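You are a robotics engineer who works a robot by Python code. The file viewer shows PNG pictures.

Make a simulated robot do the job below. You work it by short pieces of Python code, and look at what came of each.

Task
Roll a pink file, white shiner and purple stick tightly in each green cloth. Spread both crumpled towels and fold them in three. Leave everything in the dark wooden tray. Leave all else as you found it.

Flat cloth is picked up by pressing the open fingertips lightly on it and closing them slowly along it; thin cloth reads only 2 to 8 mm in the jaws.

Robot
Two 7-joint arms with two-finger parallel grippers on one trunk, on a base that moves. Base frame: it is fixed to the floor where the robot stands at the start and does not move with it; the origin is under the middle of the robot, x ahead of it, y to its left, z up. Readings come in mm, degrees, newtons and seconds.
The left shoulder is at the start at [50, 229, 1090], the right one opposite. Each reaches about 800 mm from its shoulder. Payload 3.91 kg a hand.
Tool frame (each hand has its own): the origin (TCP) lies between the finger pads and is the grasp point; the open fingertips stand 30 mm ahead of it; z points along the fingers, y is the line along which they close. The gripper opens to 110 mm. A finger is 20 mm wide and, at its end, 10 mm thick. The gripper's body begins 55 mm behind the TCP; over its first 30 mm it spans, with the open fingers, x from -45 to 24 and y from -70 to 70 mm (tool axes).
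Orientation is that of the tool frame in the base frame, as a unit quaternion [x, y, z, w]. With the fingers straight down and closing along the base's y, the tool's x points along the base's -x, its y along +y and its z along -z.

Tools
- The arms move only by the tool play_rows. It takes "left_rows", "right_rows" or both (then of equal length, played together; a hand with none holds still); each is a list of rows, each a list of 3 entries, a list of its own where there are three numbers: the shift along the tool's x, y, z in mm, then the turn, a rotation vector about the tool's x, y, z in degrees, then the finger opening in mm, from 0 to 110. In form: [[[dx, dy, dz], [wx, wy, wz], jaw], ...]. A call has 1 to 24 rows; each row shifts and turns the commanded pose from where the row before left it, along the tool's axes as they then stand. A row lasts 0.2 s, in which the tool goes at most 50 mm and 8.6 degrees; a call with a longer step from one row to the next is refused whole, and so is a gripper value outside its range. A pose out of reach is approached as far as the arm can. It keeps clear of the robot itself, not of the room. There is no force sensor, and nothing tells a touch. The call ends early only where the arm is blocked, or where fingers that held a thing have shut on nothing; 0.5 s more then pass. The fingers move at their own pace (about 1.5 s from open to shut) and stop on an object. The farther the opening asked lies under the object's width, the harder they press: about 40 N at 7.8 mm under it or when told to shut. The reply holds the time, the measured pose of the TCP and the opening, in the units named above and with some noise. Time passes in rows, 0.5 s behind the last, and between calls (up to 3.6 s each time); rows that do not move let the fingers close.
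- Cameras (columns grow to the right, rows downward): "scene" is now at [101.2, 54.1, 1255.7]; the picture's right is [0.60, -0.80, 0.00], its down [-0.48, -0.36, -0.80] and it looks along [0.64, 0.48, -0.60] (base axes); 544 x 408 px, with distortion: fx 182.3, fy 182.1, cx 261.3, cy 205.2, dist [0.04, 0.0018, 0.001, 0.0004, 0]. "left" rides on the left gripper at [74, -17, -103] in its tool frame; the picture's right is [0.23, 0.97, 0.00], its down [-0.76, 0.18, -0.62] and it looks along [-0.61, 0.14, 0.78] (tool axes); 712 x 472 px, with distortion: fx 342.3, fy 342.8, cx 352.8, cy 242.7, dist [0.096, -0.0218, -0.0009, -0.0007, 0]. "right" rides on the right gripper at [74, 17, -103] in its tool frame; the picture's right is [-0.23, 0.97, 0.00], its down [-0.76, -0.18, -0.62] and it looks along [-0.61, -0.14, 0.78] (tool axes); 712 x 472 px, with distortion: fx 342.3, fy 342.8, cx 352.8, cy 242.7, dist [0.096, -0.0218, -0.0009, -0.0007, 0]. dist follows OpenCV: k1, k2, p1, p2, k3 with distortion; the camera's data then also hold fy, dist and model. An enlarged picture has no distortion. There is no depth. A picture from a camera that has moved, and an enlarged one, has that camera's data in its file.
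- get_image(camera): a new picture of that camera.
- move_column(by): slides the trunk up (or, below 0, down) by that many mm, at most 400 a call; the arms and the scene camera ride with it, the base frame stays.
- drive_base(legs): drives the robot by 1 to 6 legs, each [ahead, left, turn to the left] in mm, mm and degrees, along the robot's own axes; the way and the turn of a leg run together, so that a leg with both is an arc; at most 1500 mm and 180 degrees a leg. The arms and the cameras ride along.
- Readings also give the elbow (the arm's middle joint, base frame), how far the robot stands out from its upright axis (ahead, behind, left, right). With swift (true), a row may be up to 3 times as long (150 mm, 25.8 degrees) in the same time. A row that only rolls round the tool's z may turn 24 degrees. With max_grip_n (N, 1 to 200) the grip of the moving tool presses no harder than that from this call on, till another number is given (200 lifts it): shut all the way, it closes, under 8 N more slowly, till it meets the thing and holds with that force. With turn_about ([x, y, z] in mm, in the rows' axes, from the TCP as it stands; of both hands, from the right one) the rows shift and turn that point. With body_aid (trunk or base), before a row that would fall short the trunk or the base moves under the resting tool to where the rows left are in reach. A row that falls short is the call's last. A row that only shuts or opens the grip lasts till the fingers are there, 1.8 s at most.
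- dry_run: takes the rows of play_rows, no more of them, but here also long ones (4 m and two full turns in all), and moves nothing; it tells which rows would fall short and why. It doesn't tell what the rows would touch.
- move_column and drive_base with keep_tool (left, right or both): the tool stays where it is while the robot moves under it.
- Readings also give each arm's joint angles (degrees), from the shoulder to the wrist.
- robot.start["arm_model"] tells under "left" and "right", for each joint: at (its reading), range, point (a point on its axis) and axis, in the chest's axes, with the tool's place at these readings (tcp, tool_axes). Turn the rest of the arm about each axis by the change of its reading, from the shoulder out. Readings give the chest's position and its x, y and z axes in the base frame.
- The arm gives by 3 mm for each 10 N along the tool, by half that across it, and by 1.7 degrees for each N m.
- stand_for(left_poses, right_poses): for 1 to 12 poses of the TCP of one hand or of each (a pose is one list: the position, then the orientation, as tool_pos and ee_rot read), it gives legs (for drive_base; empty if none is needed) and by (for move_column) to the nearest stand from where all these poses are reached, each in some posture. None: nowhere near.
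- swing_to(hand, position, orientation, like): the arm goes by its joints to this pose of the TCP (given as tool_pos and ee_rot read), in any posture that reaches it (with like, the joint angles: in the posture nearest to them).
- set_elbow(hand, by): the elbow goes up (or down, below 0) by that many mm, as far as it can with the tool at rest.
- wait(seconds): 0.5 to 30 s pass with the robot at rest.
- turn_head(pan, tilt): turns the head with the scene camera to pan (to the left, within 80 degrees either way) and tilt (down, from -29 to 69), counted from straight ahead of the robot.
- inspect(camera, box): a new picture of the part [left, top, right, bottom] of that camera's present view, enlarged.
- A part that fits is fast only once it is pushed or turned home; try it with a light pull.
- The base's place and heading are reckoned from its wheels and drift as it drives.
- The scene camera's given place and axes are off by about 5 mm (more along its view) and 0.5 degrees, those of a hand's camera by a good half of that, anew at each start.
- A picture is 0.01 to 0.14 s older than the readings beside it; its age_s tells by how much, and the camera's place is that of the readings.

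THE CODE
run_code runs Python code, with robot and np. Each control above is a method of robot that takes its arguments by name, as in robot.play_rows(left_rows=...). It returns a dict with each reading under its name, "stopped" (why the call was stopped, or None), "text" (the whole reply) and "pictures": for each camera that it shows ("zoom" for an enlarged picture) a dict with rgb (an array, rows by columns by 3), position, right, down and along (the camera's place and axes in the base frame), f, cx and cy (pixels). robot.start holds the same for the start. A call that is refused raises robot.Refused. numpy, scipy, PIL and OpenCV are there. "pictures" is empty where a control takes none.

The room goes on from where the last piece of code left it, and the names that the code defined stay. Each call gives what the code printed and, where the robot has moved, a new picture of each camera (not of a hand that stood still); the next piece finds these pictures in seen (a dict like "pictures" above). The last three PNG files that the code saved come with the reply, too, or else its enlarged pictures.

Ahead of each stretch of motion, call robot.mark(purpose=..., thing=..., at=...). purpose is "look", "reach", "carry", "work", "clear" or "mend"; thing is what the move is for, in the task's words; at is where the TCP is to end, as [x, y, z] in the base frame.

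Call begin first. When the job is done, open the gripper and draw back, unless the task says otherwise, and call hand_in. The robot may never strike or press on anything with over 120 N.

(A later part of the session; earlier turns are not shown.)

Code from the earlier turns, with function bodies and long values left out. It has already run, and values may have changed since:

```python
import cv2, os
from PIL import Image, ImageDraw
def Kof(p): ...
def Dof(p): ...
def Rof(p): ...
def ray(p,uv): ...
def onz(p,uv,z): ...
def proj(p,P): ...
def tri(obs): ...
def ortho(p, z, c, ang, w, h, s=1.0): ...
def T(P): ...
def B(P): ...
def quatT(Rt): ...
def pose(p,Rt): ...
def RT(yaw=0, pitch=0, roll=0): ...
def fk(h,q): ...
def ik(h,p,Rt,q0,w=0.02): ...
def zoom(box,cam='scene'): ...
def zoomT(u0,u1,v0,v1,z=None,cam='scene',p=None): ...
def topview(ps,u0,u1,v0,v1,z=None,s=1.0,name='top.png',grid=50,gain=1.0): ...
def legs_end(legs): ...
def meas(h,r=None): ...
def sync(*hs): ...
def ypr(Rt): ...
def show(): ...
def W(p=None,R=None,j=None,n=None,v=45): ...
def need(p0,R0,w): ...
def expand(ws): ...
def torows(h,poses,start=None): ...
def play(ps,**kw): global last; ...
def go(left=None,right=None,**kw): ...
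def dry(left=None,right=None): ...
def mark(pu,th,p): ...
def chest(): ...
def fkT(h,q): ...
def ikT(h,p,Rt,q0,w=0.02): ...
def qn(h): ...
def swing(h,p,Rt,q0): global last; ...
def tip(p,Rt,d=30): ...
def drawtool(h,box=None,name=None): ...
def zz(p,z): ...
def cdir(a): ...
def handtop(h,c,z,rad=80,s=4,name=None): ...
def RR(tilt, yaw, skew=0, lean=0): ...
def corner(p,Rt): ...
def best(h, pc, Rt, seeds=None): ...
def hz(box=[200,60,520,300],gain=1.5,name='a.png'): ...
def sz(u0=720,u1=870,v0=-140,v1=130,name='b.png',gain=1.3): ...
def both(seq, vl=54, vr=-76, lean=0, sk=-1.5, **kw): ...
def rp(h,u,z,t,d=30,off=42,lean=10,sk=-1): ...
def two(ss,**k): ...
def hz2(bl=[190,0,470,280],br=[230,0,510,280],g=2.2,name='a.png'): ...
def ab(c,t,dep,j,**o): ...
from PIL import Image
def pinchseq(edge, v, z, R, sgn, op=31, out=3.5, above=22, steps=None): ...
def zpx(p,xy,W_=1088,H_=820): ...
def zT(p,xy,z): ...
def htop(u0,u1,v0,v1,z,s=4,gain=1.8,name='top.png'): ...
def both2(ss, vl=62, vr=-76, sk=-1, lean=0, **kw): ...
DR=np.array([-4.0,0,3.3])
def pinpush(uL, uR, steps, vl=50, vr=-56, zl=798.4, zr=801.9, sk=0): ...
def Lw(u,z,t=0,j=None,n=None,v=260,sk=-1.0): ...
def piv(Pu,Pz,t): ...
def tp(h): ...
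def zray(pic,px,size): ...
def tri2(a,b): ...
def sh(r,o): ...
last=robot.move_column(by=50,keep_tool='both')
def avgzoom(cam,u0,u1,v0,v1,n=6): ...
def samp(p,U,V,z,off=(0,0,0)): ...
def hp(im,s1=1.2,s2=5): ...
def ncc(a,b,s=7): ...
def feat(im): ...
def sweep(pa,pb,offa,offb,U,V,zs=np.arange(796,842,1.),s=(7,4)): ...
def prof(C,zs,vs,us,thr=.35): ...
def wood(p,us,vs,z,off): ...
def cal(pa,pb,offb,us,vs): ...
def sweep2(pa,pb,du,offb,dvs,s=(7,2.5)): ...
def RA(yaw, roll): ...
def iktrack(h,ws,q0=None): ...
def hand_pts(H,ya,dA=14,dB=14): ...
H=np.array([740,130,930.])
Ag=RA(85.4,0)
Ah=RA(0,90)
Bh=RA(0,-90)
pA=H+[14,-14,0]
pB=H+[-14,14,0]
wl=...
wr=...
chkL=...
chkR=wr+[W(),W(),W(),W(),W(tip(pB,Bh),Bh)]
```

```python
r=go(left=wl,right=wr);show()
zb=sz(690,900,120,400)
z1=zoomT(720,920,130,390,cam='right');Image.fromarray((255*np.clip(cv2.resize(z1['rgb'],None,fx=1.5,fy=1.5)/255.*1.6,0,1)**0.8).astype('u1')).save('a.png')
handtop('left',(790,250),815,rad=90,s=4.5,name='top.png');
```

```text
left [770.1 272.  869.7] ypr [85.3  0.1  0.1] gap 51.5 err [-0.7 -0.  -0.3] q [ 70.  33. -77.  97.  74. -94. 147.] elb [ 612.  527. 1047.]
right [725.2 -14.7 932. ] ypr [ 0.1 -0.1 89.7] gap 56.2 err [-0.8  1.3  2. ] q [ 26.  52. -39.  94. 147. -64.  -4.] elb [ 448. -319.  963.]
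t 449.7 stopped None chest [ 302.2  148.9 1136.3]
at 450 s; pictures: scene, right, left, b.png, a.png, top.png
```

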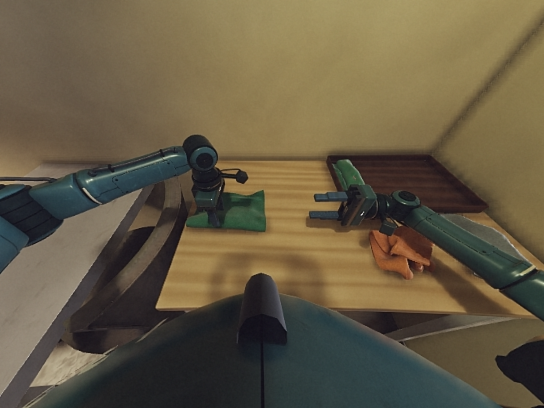

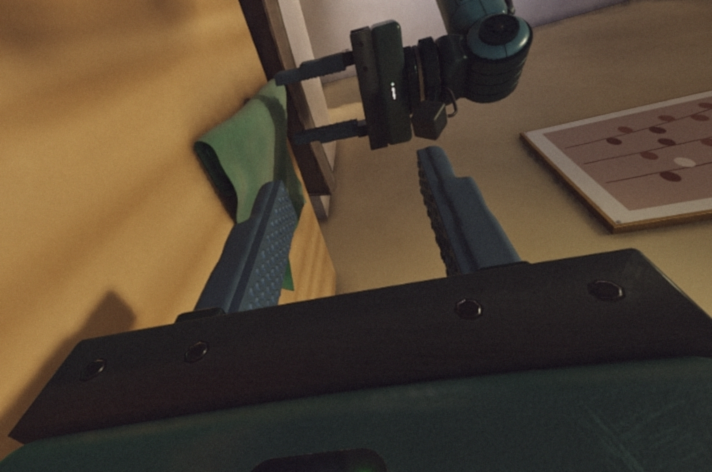

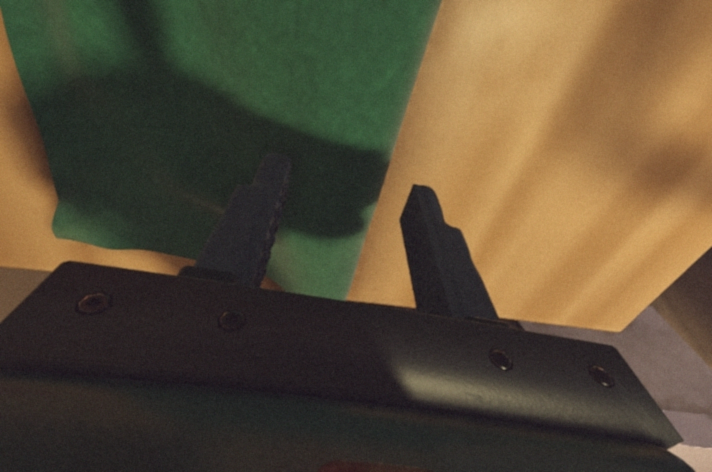

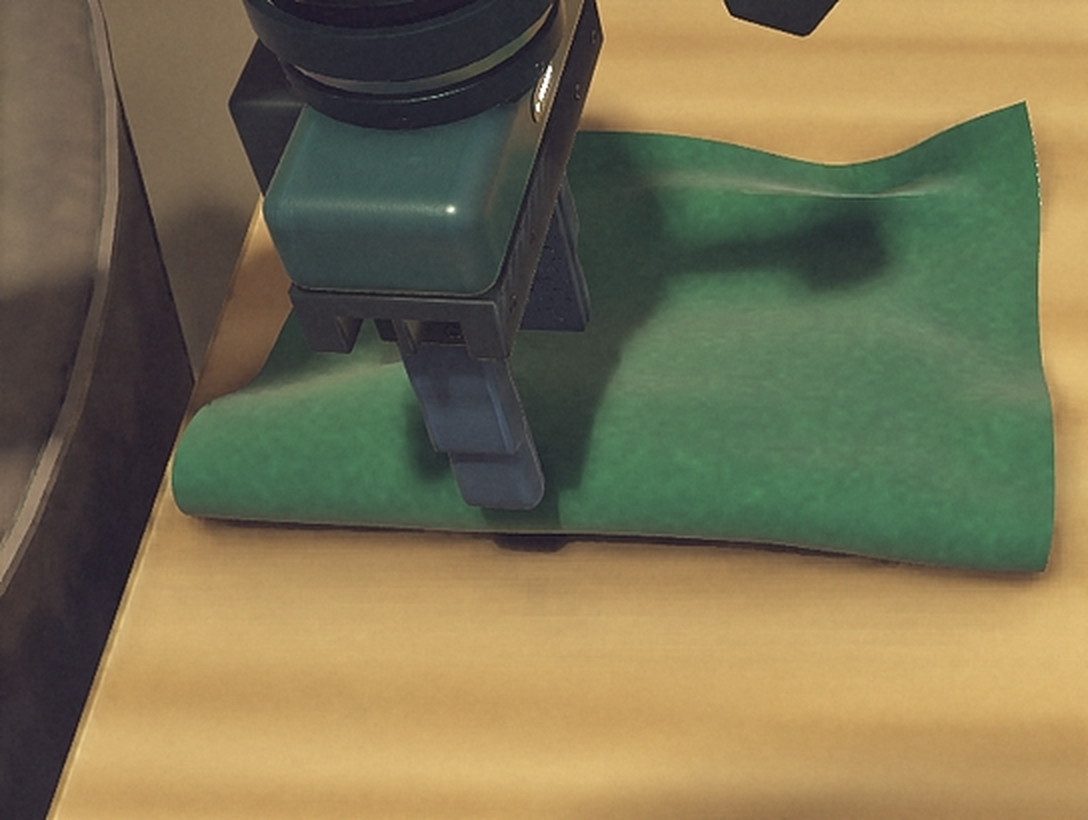

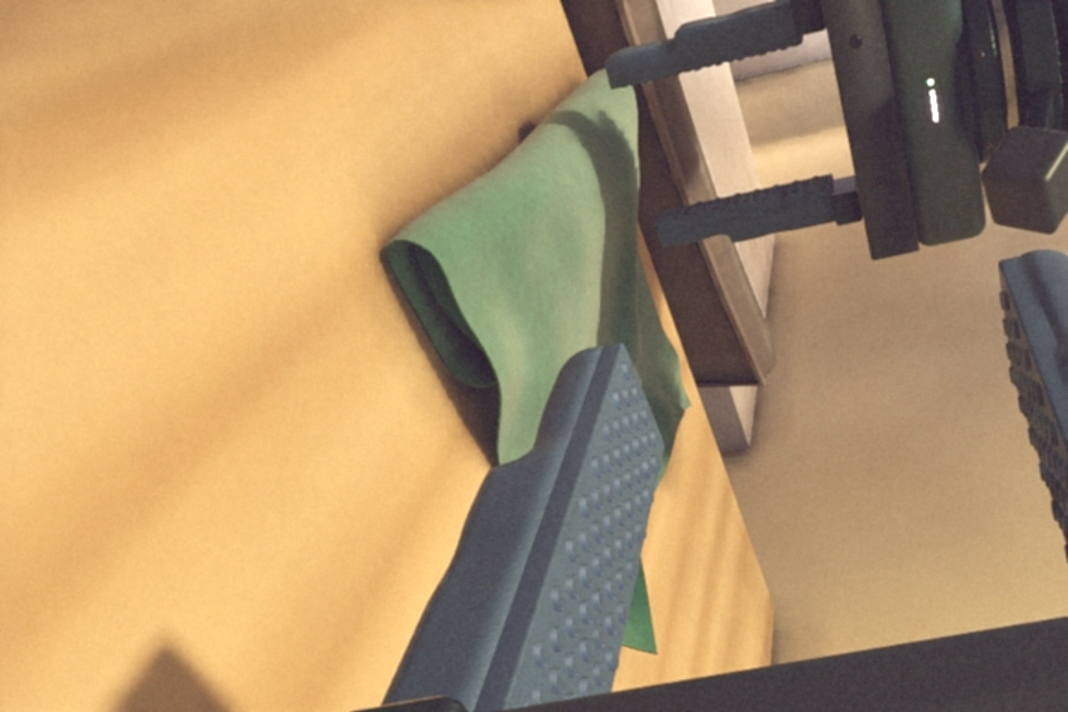

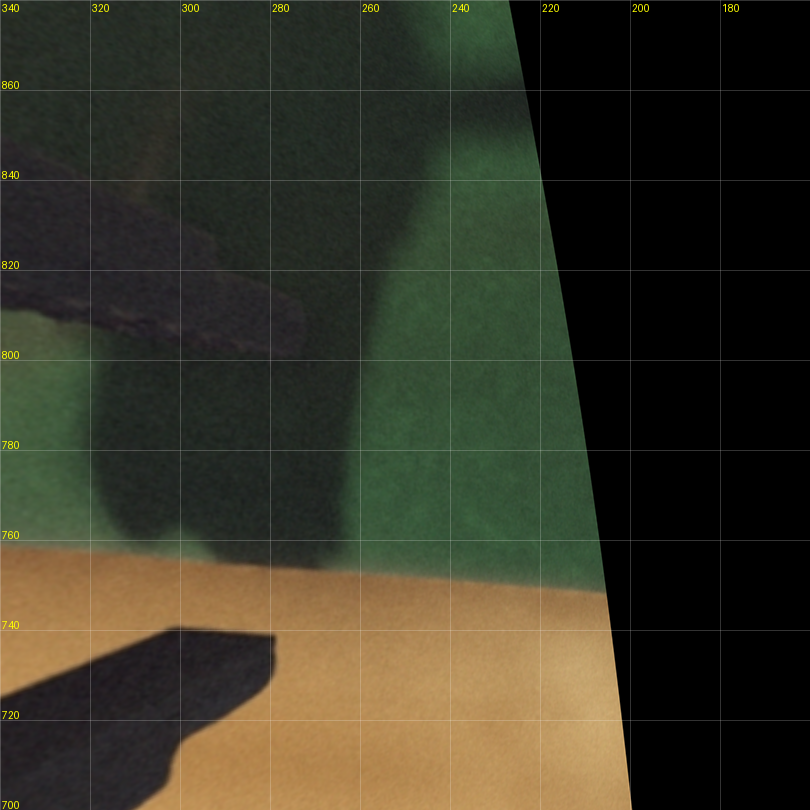

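```python
pl=robot.get_image(camera='left')['pictures']['left']
p,Rm=meas('left');g=last['left_finger_gap']/2
z1=zoom([230,130,470,290],'left');im=Image.fromarray((255*np.clip(z1['rgb']/255.*3,0,1)**0.7).astype('u1')).resize((1424,950));d=ImageDraw.Draw(im)
def zproj(pic,P):
    c=(B(P)-pic['position'])@Rof(pic).T;return np.array([c[0]/c[2]*pic['f']+pic['cx'],c[1]/c[2]*pic['f']+pic['cy']])
for sy in(1,-1):
    pts=[zproj(z1,p+Rm@np.array([x,sy*g,z]))*2 for x,z in((10,0),(10,30),(-10,30),(-10,0))]
    d.line([tuple(q) for q in pts],fill=(255,0,0),width=1)
im.save('a.png')
```

```text
at 450 s; pictures: a.png
```

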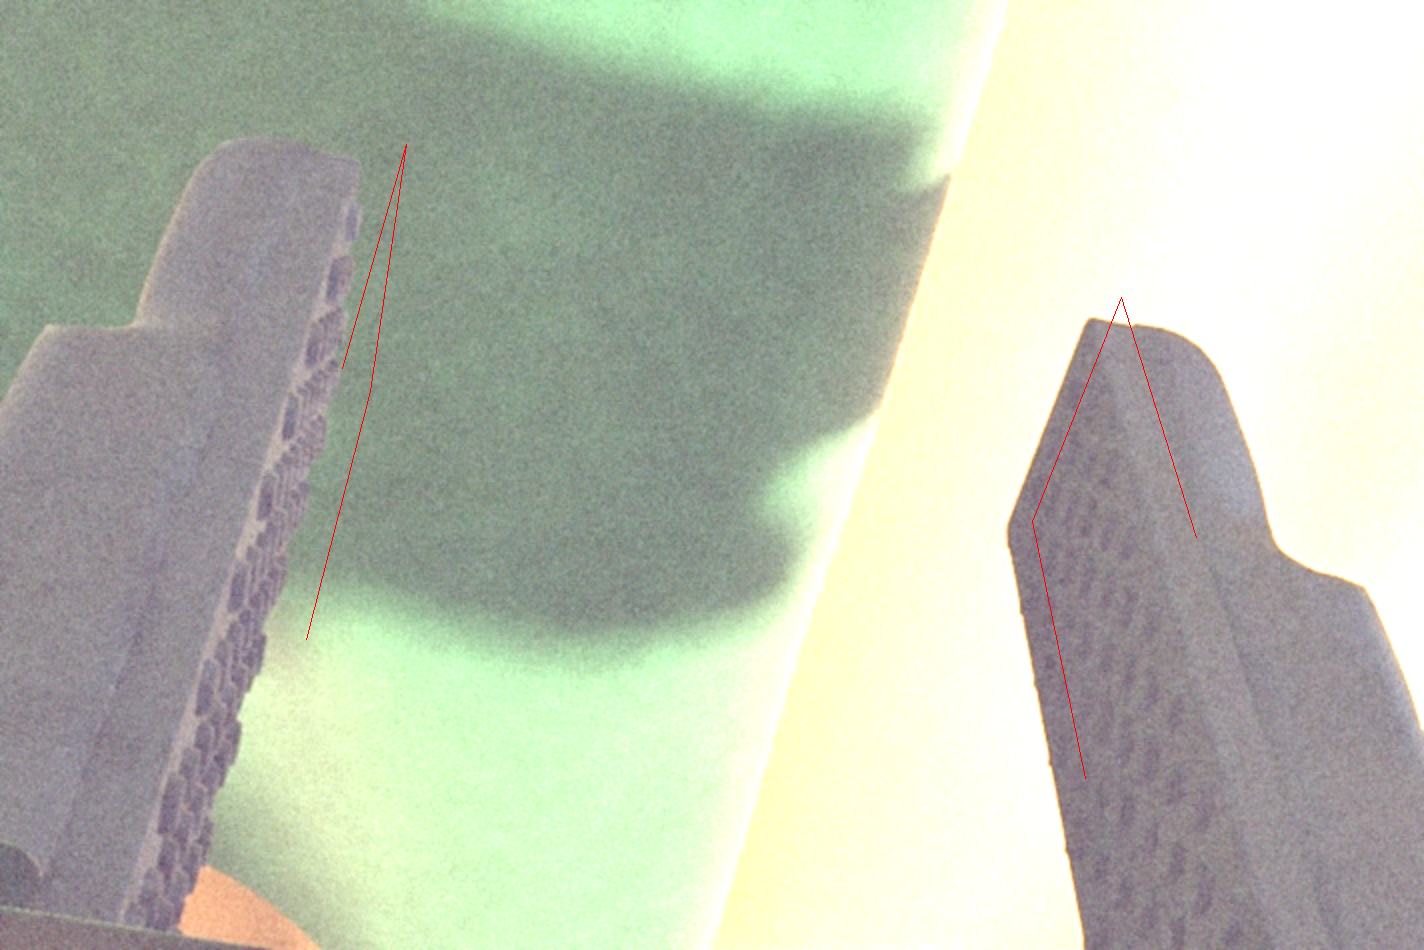

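```python
mark('reach','green cloth roll',(773.5,272,802))
r=go(left=[W(tip([773.6,272,832],Ag),Ag,48,n=2),W(tip([773.6,272,813],Ag),Ag,48,n=3)]);show()
def rview(name='a.png',box=None,g=1.6):
    z1=zoom(box,'right');Image.fromarray((255*np.clip(cv2.resize(z1['rgb'],None,fx=1.5,fy=1.5)/255.*g,0,1)**0.8).astype('u1')).rotate(90,expand=True).save(name)
rview(box=[170,50,370,250])
zb=sz(720,880,160,360,gain=1.6)
```

```text
left [773.3 272.2 843.6] ypr [85.2  0.1  0.1] gap 48.4 err [-0.3  0.2  0.6] q [ 67.  32. -78.  94.  71. -91. 146.] elb [ 610.  524. 1035.]
right [725. -15. 932.] ypr [ 0.1 -0.1 89.7] gap 56.2 err [-1.  1.  2.] q [ 26.  52. -39.  94. 147. -64.  -4.] elb [ 448. -319.  963.]
t 451.0 stopped None chest [ 302.1  148.8 1136.4]
at 452 s; pictures: scene, left, a.png, b.png
```

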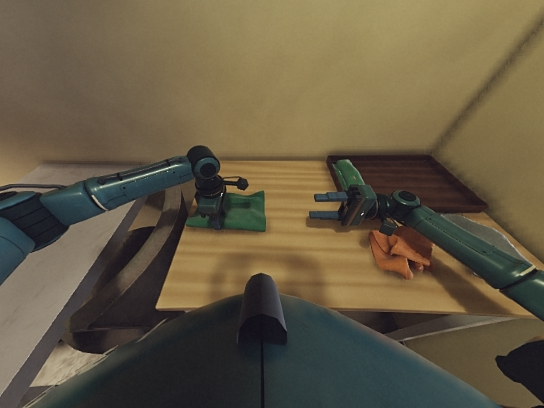

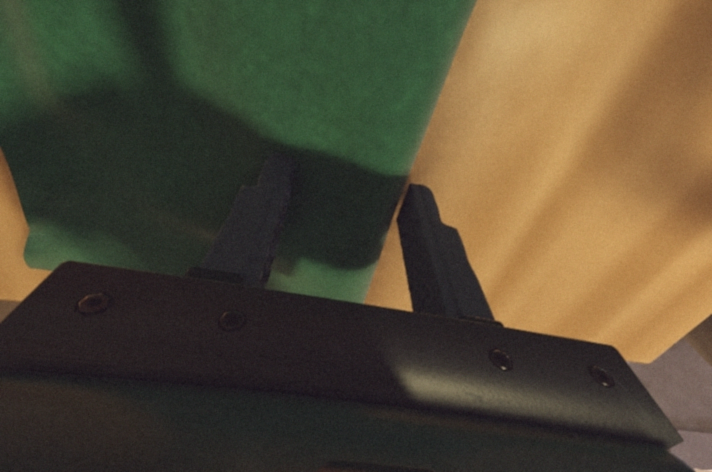

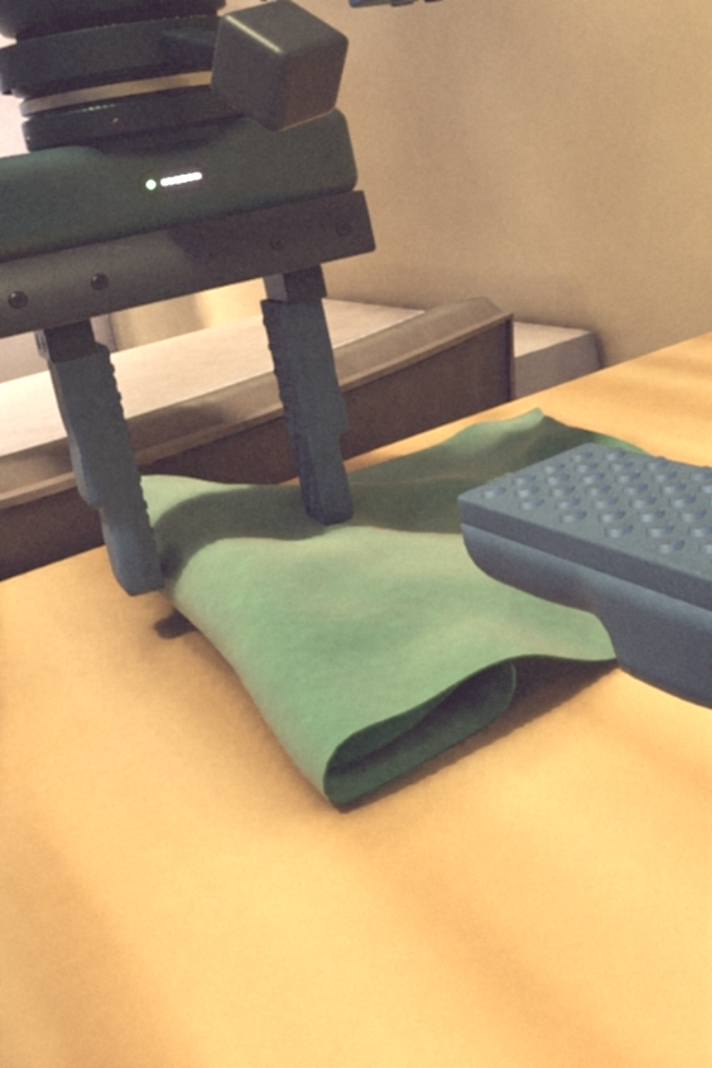

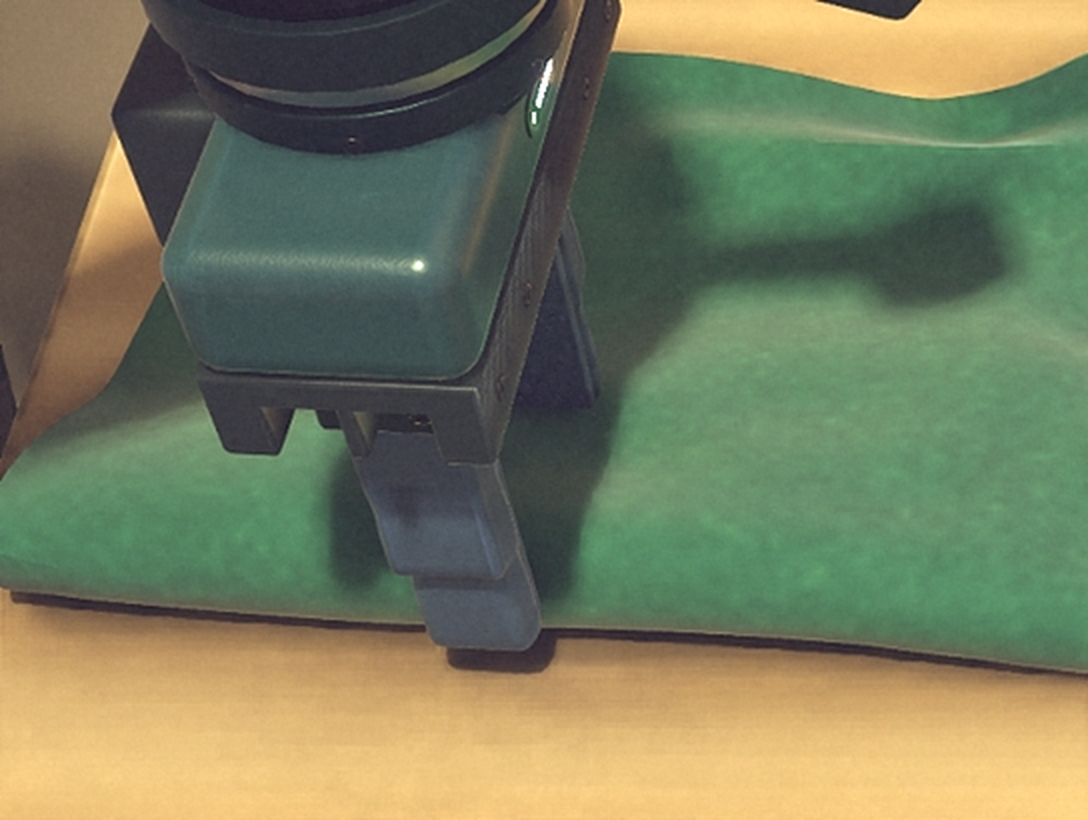

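```python
r=go(left=[W(tip([773.6,272,802.5],Ag),Ag,48,n=3)]);show()
rview(box=[170,50,370,250])
zb=sz(720,880,160,360,gain=1.6)
```

```text
left [774.8 271.9 841.5] ypr [85.4  0.  -1.2] gap 48.4 err [ 1.2 -0.1  9. ] q [ 67.  32. -78.  95.  70. -90. 146.] elb [ 608.  525. 1034.]
right [724.1 -14.7 932.3] ypr [ 0.1 -0.1 89.7] gap 56.2 err [-1.9  1.3  2.3] q [ 26.  52. -39.  94. 147. -64.  -4.] elb [ 448. -319.  963.]
t 456.4 stopped None chest [ 300.6  148.4 1136.1]
at 457 s; pictures: scene, a.png, b.png
```

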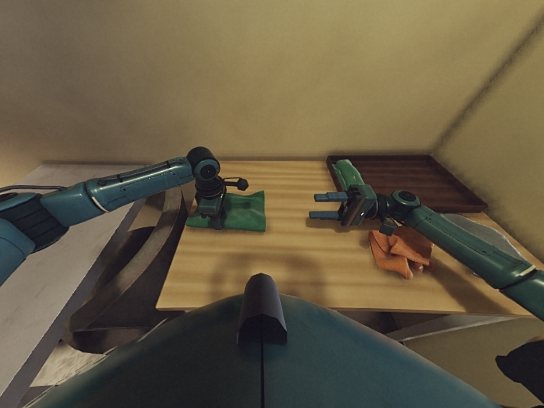

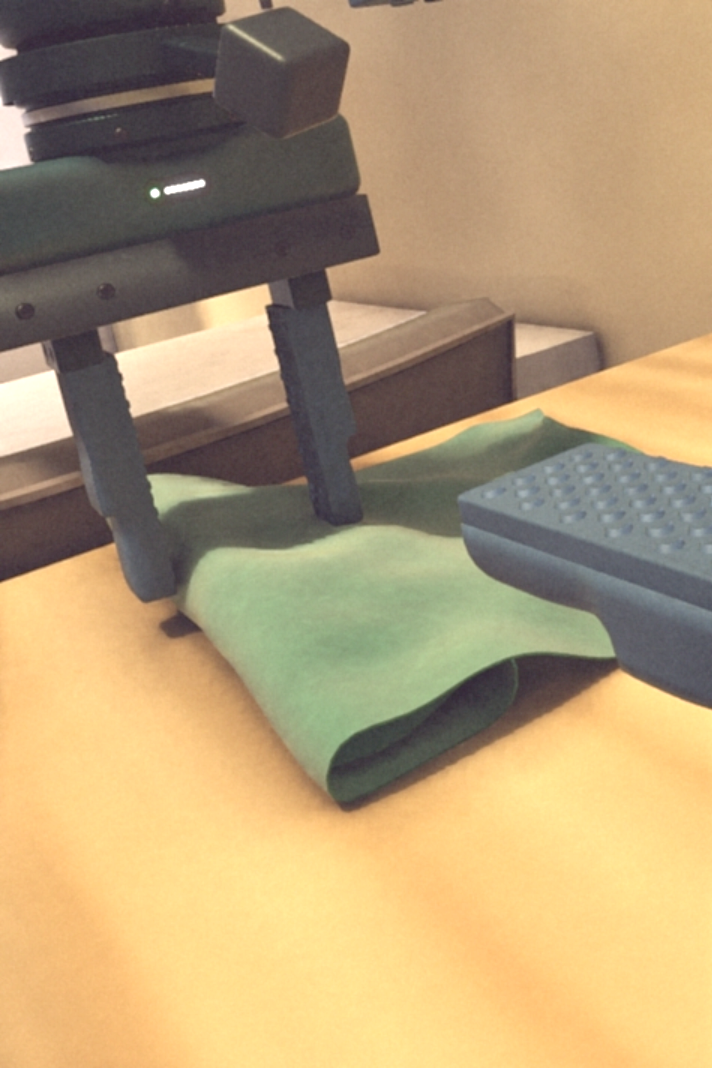

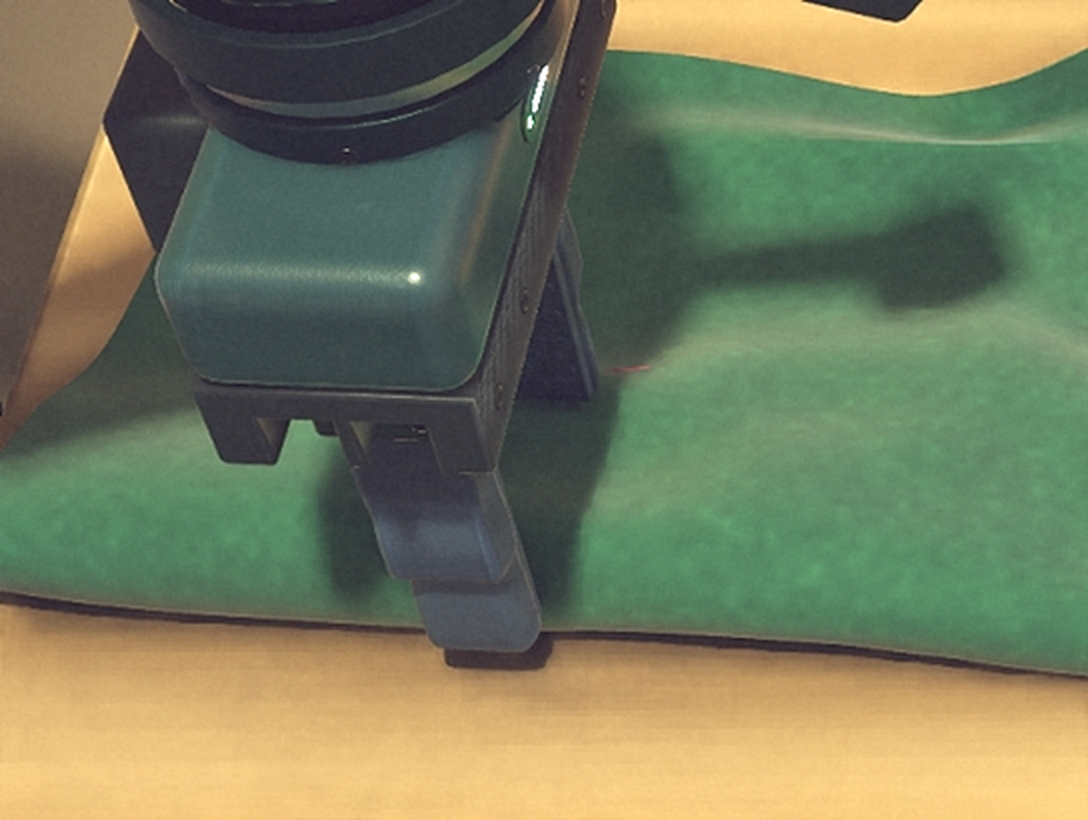

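```python
mark('mend','green cloth roll',(778,272,826))
r=go(left=[W(tip([774,272,814],Ag),Ag,48,n=1),W(tip([778,272,828],Ag),Ag,64,n=2)]);show()
rview(box=[170,50,370,250])
zb=sz(720,880,160,360,gain=1.6)
```

```text
left [777.6 270.9 857. ] ypr [85.4 -0.1  0.2] gap 64.5 err [-0.4 -1.1 -1. ] q [ 69.  32. -78.  94.  73. -92. 146.] elb [ 613.  522. 1044.]
right [725.  -14.8 932. ] ypr [-0.  -0.2 89.6] gap 56.2 err [-1.   1.2  2. ] q [ 26.  52. -39.  94. 147. -64.  -4.] elb [ 448. -319.  964.]
t 458.9 stopped None chest [ 302.1  148.8 1137.4]
at 459 s; pictures: scene, left, a.png, b.png
```

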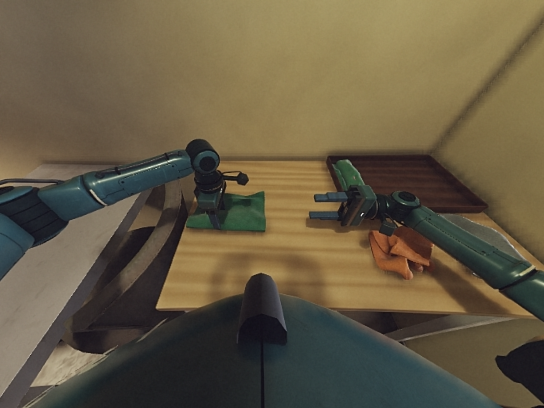

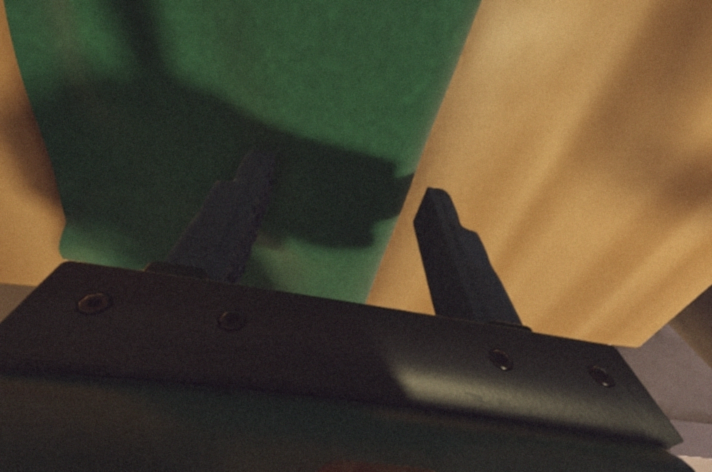

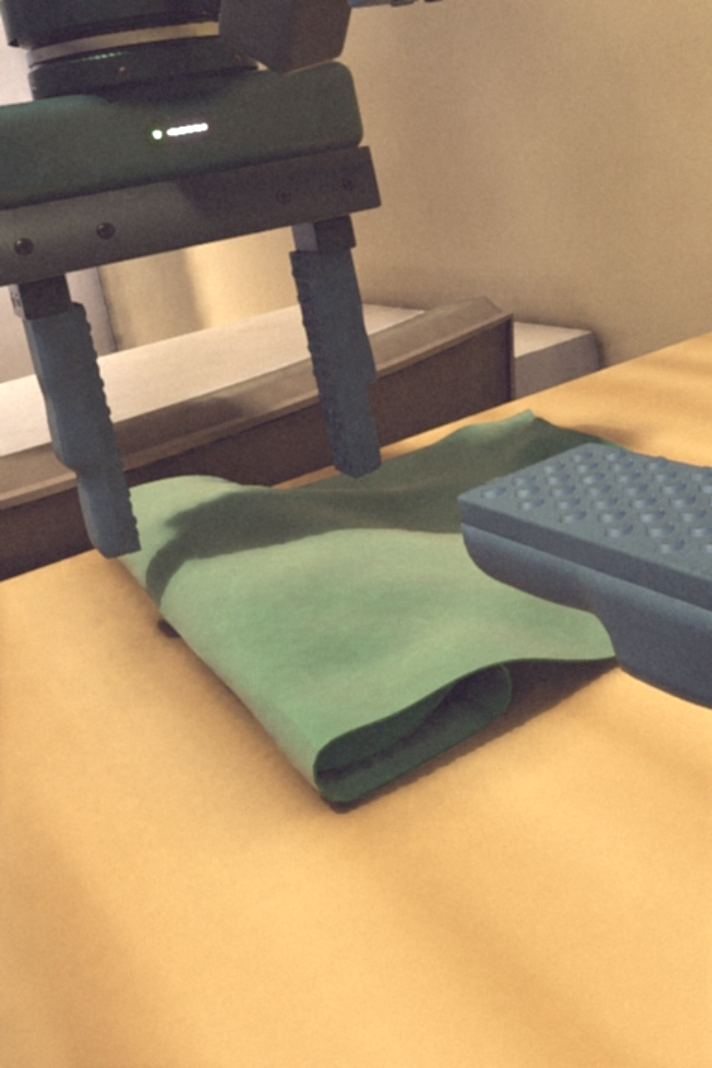

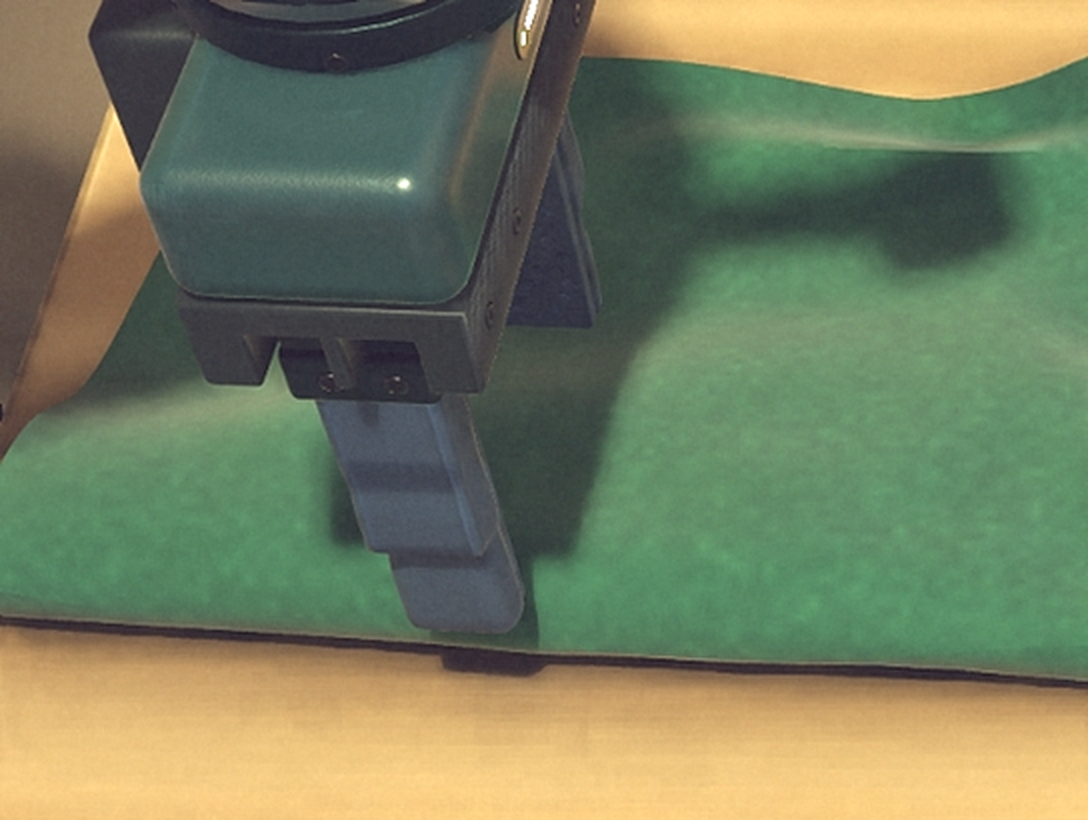

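```python
mark('mend','green cloth',(892,330,822))
wl=[W(tip([815,290,862],RA(25,0)),RA(25,0),32),W(tip([860,315,858],RA(-35,0)),RA(-35,0),32),W(tip([892,330,826],RA(-92,0)),RA(-92,0),32)]
wr=[W(tip([770,30,905],RA(30,-55)),RA(30,-55),32),W(tip([830,90,880],RA(60,-22)),RA(60,-22),32),W(tip([872,172,832],RA(88,0)),RA(88,0),32)]
dry(left=wl,right=wr)
r=go(left=wl,right=wr);show()
zb=sz(720,930,120,400)
htop(780,950,120,386,801,s=4)
```

```text
every row is in reach
left [891.6 329.6 854.4] ypr [-92.2  -0.   -0.4] gap 31.5 err [-0.4 -0.4 -1.6] q [ 78.  25. -85.  60.  81. -85. -56.] elb [ 639.  487. 1077.]
right [871.6 172.9 863.7] ypr [87.9 -0.2  0.1] gap 32.0 err [-0.4  0.9  1.7] q [ 78.  -7. -83.  40.  76. -87. -42.] elb [ 650.  -28. 1076.]
t 463.9 stopped None chest [ 302.1  148.7 1136.1]
at 464 s; pictures: scene, right, left, b.png, top.png
```

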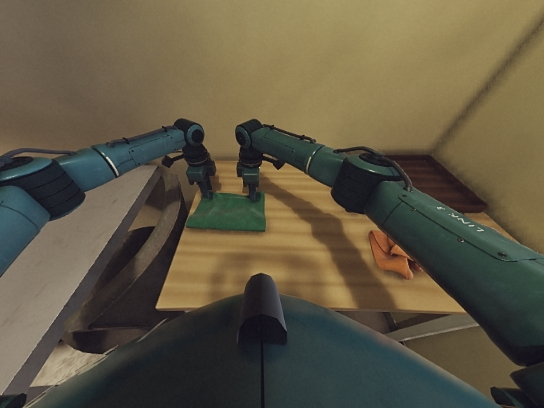

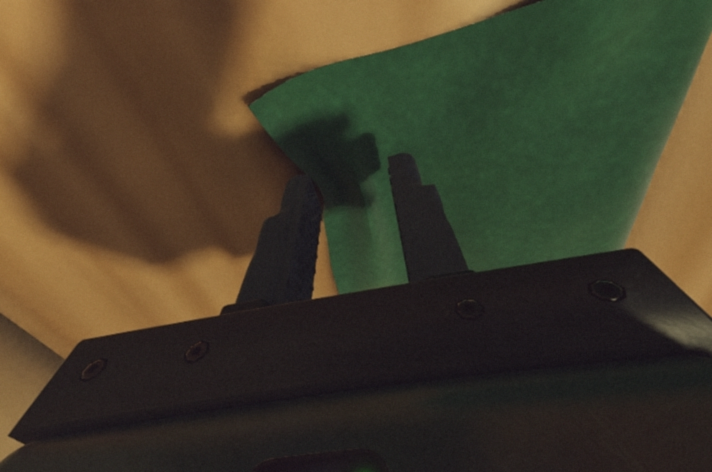

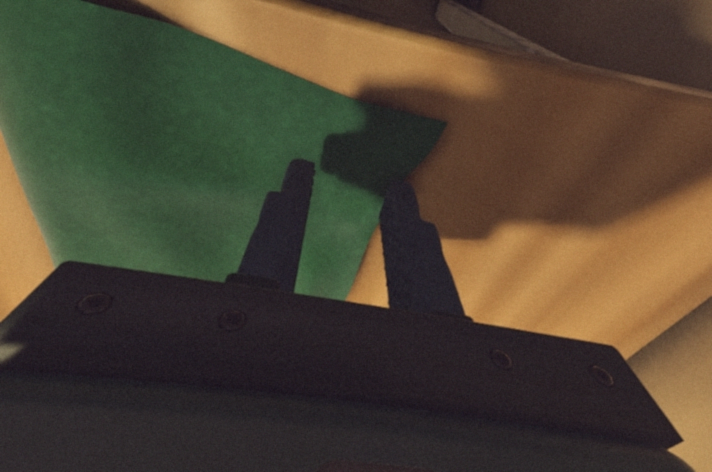

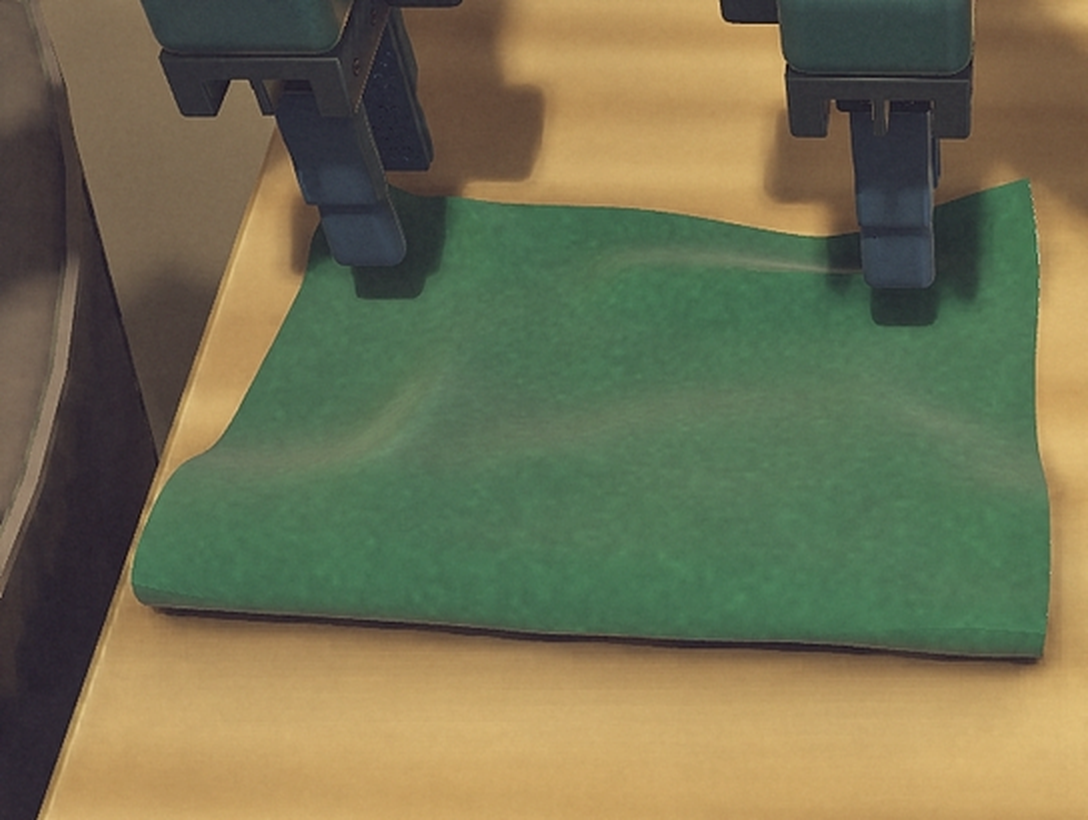

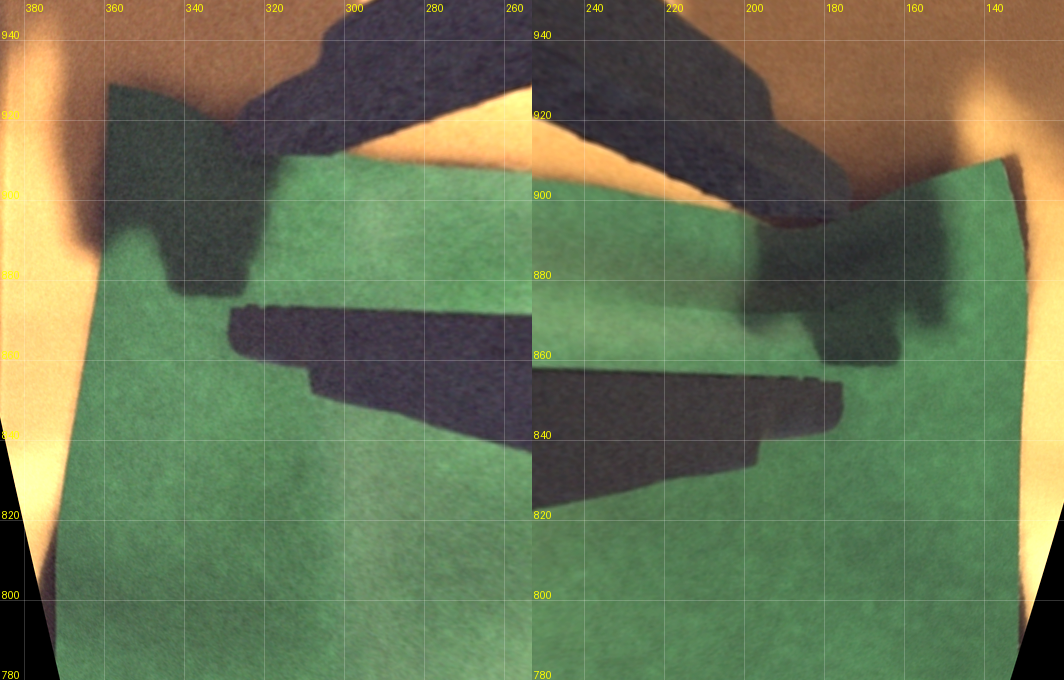

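```python
sync()
A2=RR(-1.5,-90,-6);B2=RR(-1.5,90,-2)
sl=pinchseq(914,318,797.6,A2,1,op=32,out=4,above=12);sr=pinchseq(893,187,801.2,B2,1,op=32,out=4,above=12)
r=go(left=sl[:4],right=sr[:4],max_grip_n=15);show()
r=go(left=sl[4:],right=sr[4:]);show()
hz2()
```

```text
left [902.8 317.9 829.1] ypr [-95.8   0.   -1.2] gap 31.5 err [0.1 0.  1.5] q [ 76.  20. -85.  51.  80. -83. -64.] elb [ 646.  459. 1066.]
right [881.4 187.2 833.6] ypr [87.9  0.1  1.1] gap 32.0 err [-0.4  0.2  2.4] q [ 77. -19. -82.  16.  75. -82. -54.] elb [ 630.   36. 1074.]
t 465.0 stopped None chest [ 301.4  148.4 1136.6]
left [889.3 317.3 829.3] ypr [-95.7  -0.2  -1. ] gap 2.1 err [-0.2 -0.6  1.7] q [ 76.  22. -86.  57.  80. -83. -60.] elb [ 641.  474. 1064.]
right [867.6 187.9 833.8] ypr [88.3  0.2  0.9] gap 2.3 err [-1.   0.9  2.6] q [ 75. -12. -82.  32.  74. -84. -45.] elb [ 641.   -1. 1064.]
t 467.0 stopped None chest [ 301.5  148.4 1136.4]
at 467 s; pictures: scene, right, left, a.png
```

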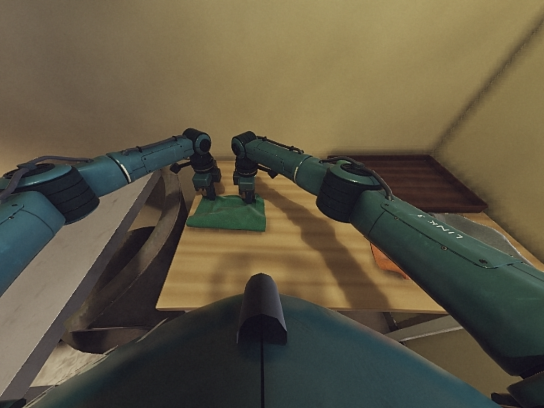

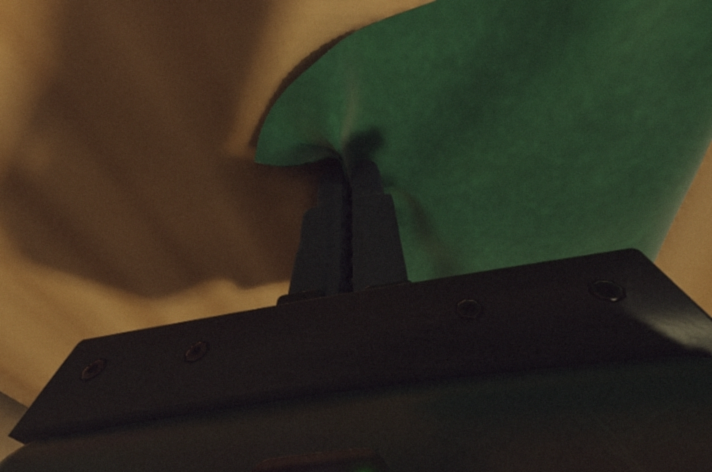

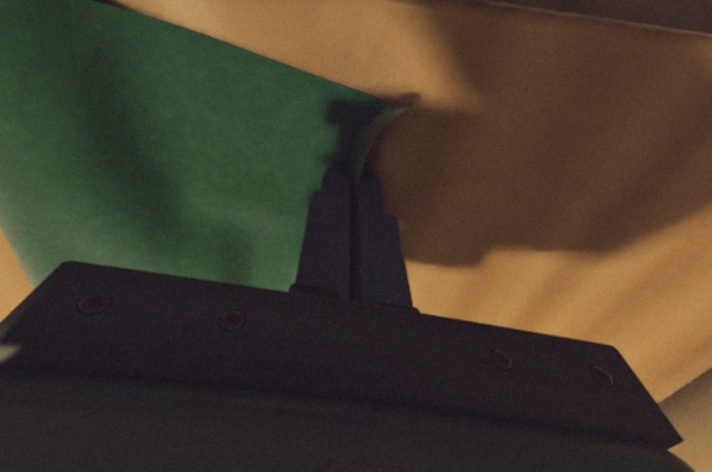

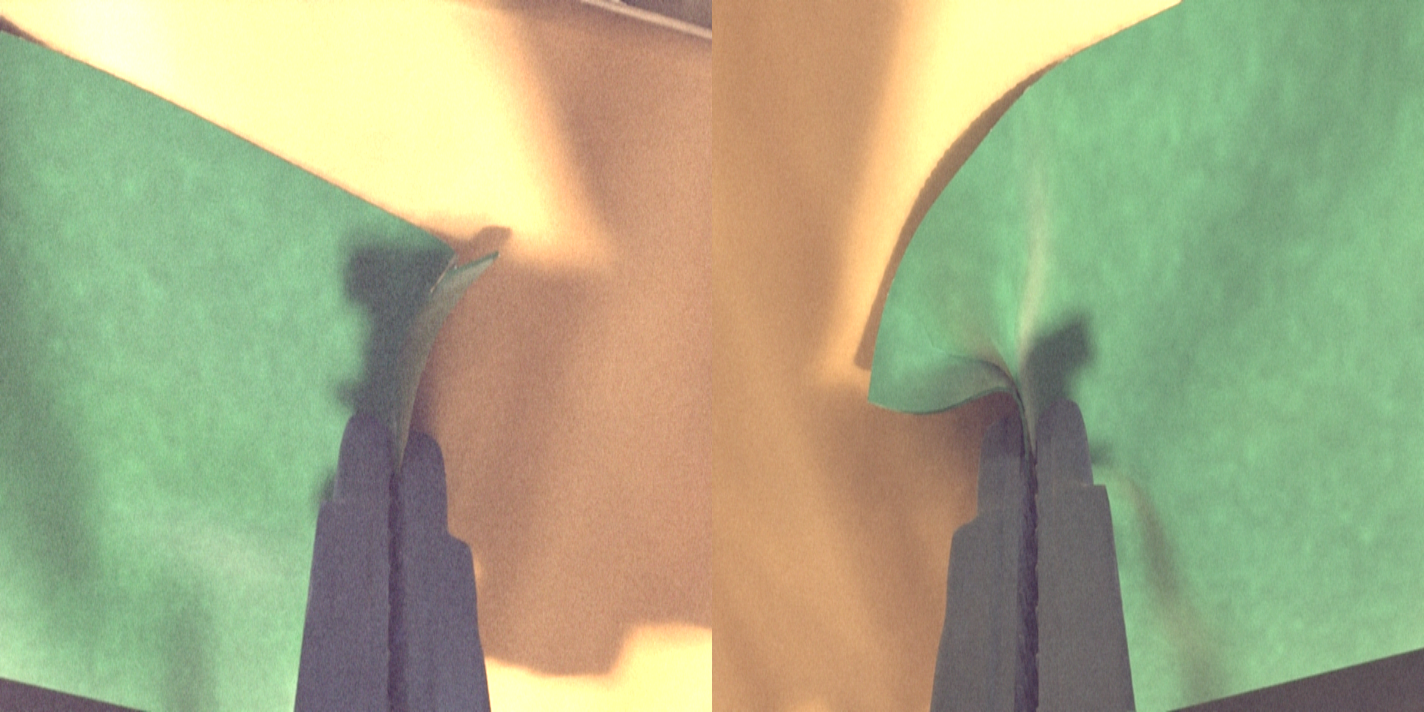

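```python
FL,FR=748,738
pts=[(136,815),(118,865),(75,915),(10,942),(-55,935),(-110,895),(-143,845),(-155,812),(-160,803)]
fr=np.linspace(0,1,len(pts))
l=[];r_=[]
for i,(a,z) in enumerate(pts):
    A=RR(0,-90,-4);Bq=RR(0,90,-3);n=1 if i in(0,8) else 2
    l.append(W(tip([FL+a,318+16*fr[i],z],A),A,0,n=n));r_.append(W(tip(np.array([FR+a-4*(1-fr[i]),187+16*fr[i],z])+DR,Bq),Bq,0,n=n))
mark('mend','green cloth',(588,334,803))
r=go(left=l,right=r_);show()
r=both2([((588,802),(578,802),0,14,2),((575,802),(565,802),-2,14,1),((560,803),(550,803),-4,14,1),((556,830),(546,830),-3,14,1),((620,862),(610,862),0,14,2),((690,868),(680,868),0,14,2)],vl=338,vr=195,sk=-4);show()
zb=sz(690,900,120,400)
htop(690,880,120,386,812,s=4)
```

```text
left [588.  332.3 830.5] ypr [-94.1  -0.1   0.4] gap 2.1 err [ 0.  -1.7 -2.5] q [ 67.  57. -94. 136.  64. -84. -12.] elb [ 528.  624. 1062.]
right [573.7 202.5 834.4] ypr [87. -0.  0.] gap 2.3 err [-0.3 -0.5 -1.9] q [ 70.   5. -95. 111.  69. -91.  19.] elb [ 640.  -90. 1027.]
t 470.8 stopped None chest [ 302.4  148.6 1136.6]
left [690.  336.5 896.9] ypr [-93.9  -0.1  -0.1] gap 14.3 err [-0.  -1.5 -1.1] q [ 78.  52. -85. 120.  81. -90. -26.] elb [ 559.  607. 1093.]
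right [674.8 194.3 900.7] ypr [86.   0.1 -0.1] gap 14.3 err [-1.2 -0.7 -0.6] q [ 77.   8. -85.  99.  78. -95.   3.] elb [ 652. -105. 1069.]
t 473.1 stopped None chest [ 302.3  148.6 1136.4]
at 473 s; pictures: scene, right, left, b.png, top.png
```

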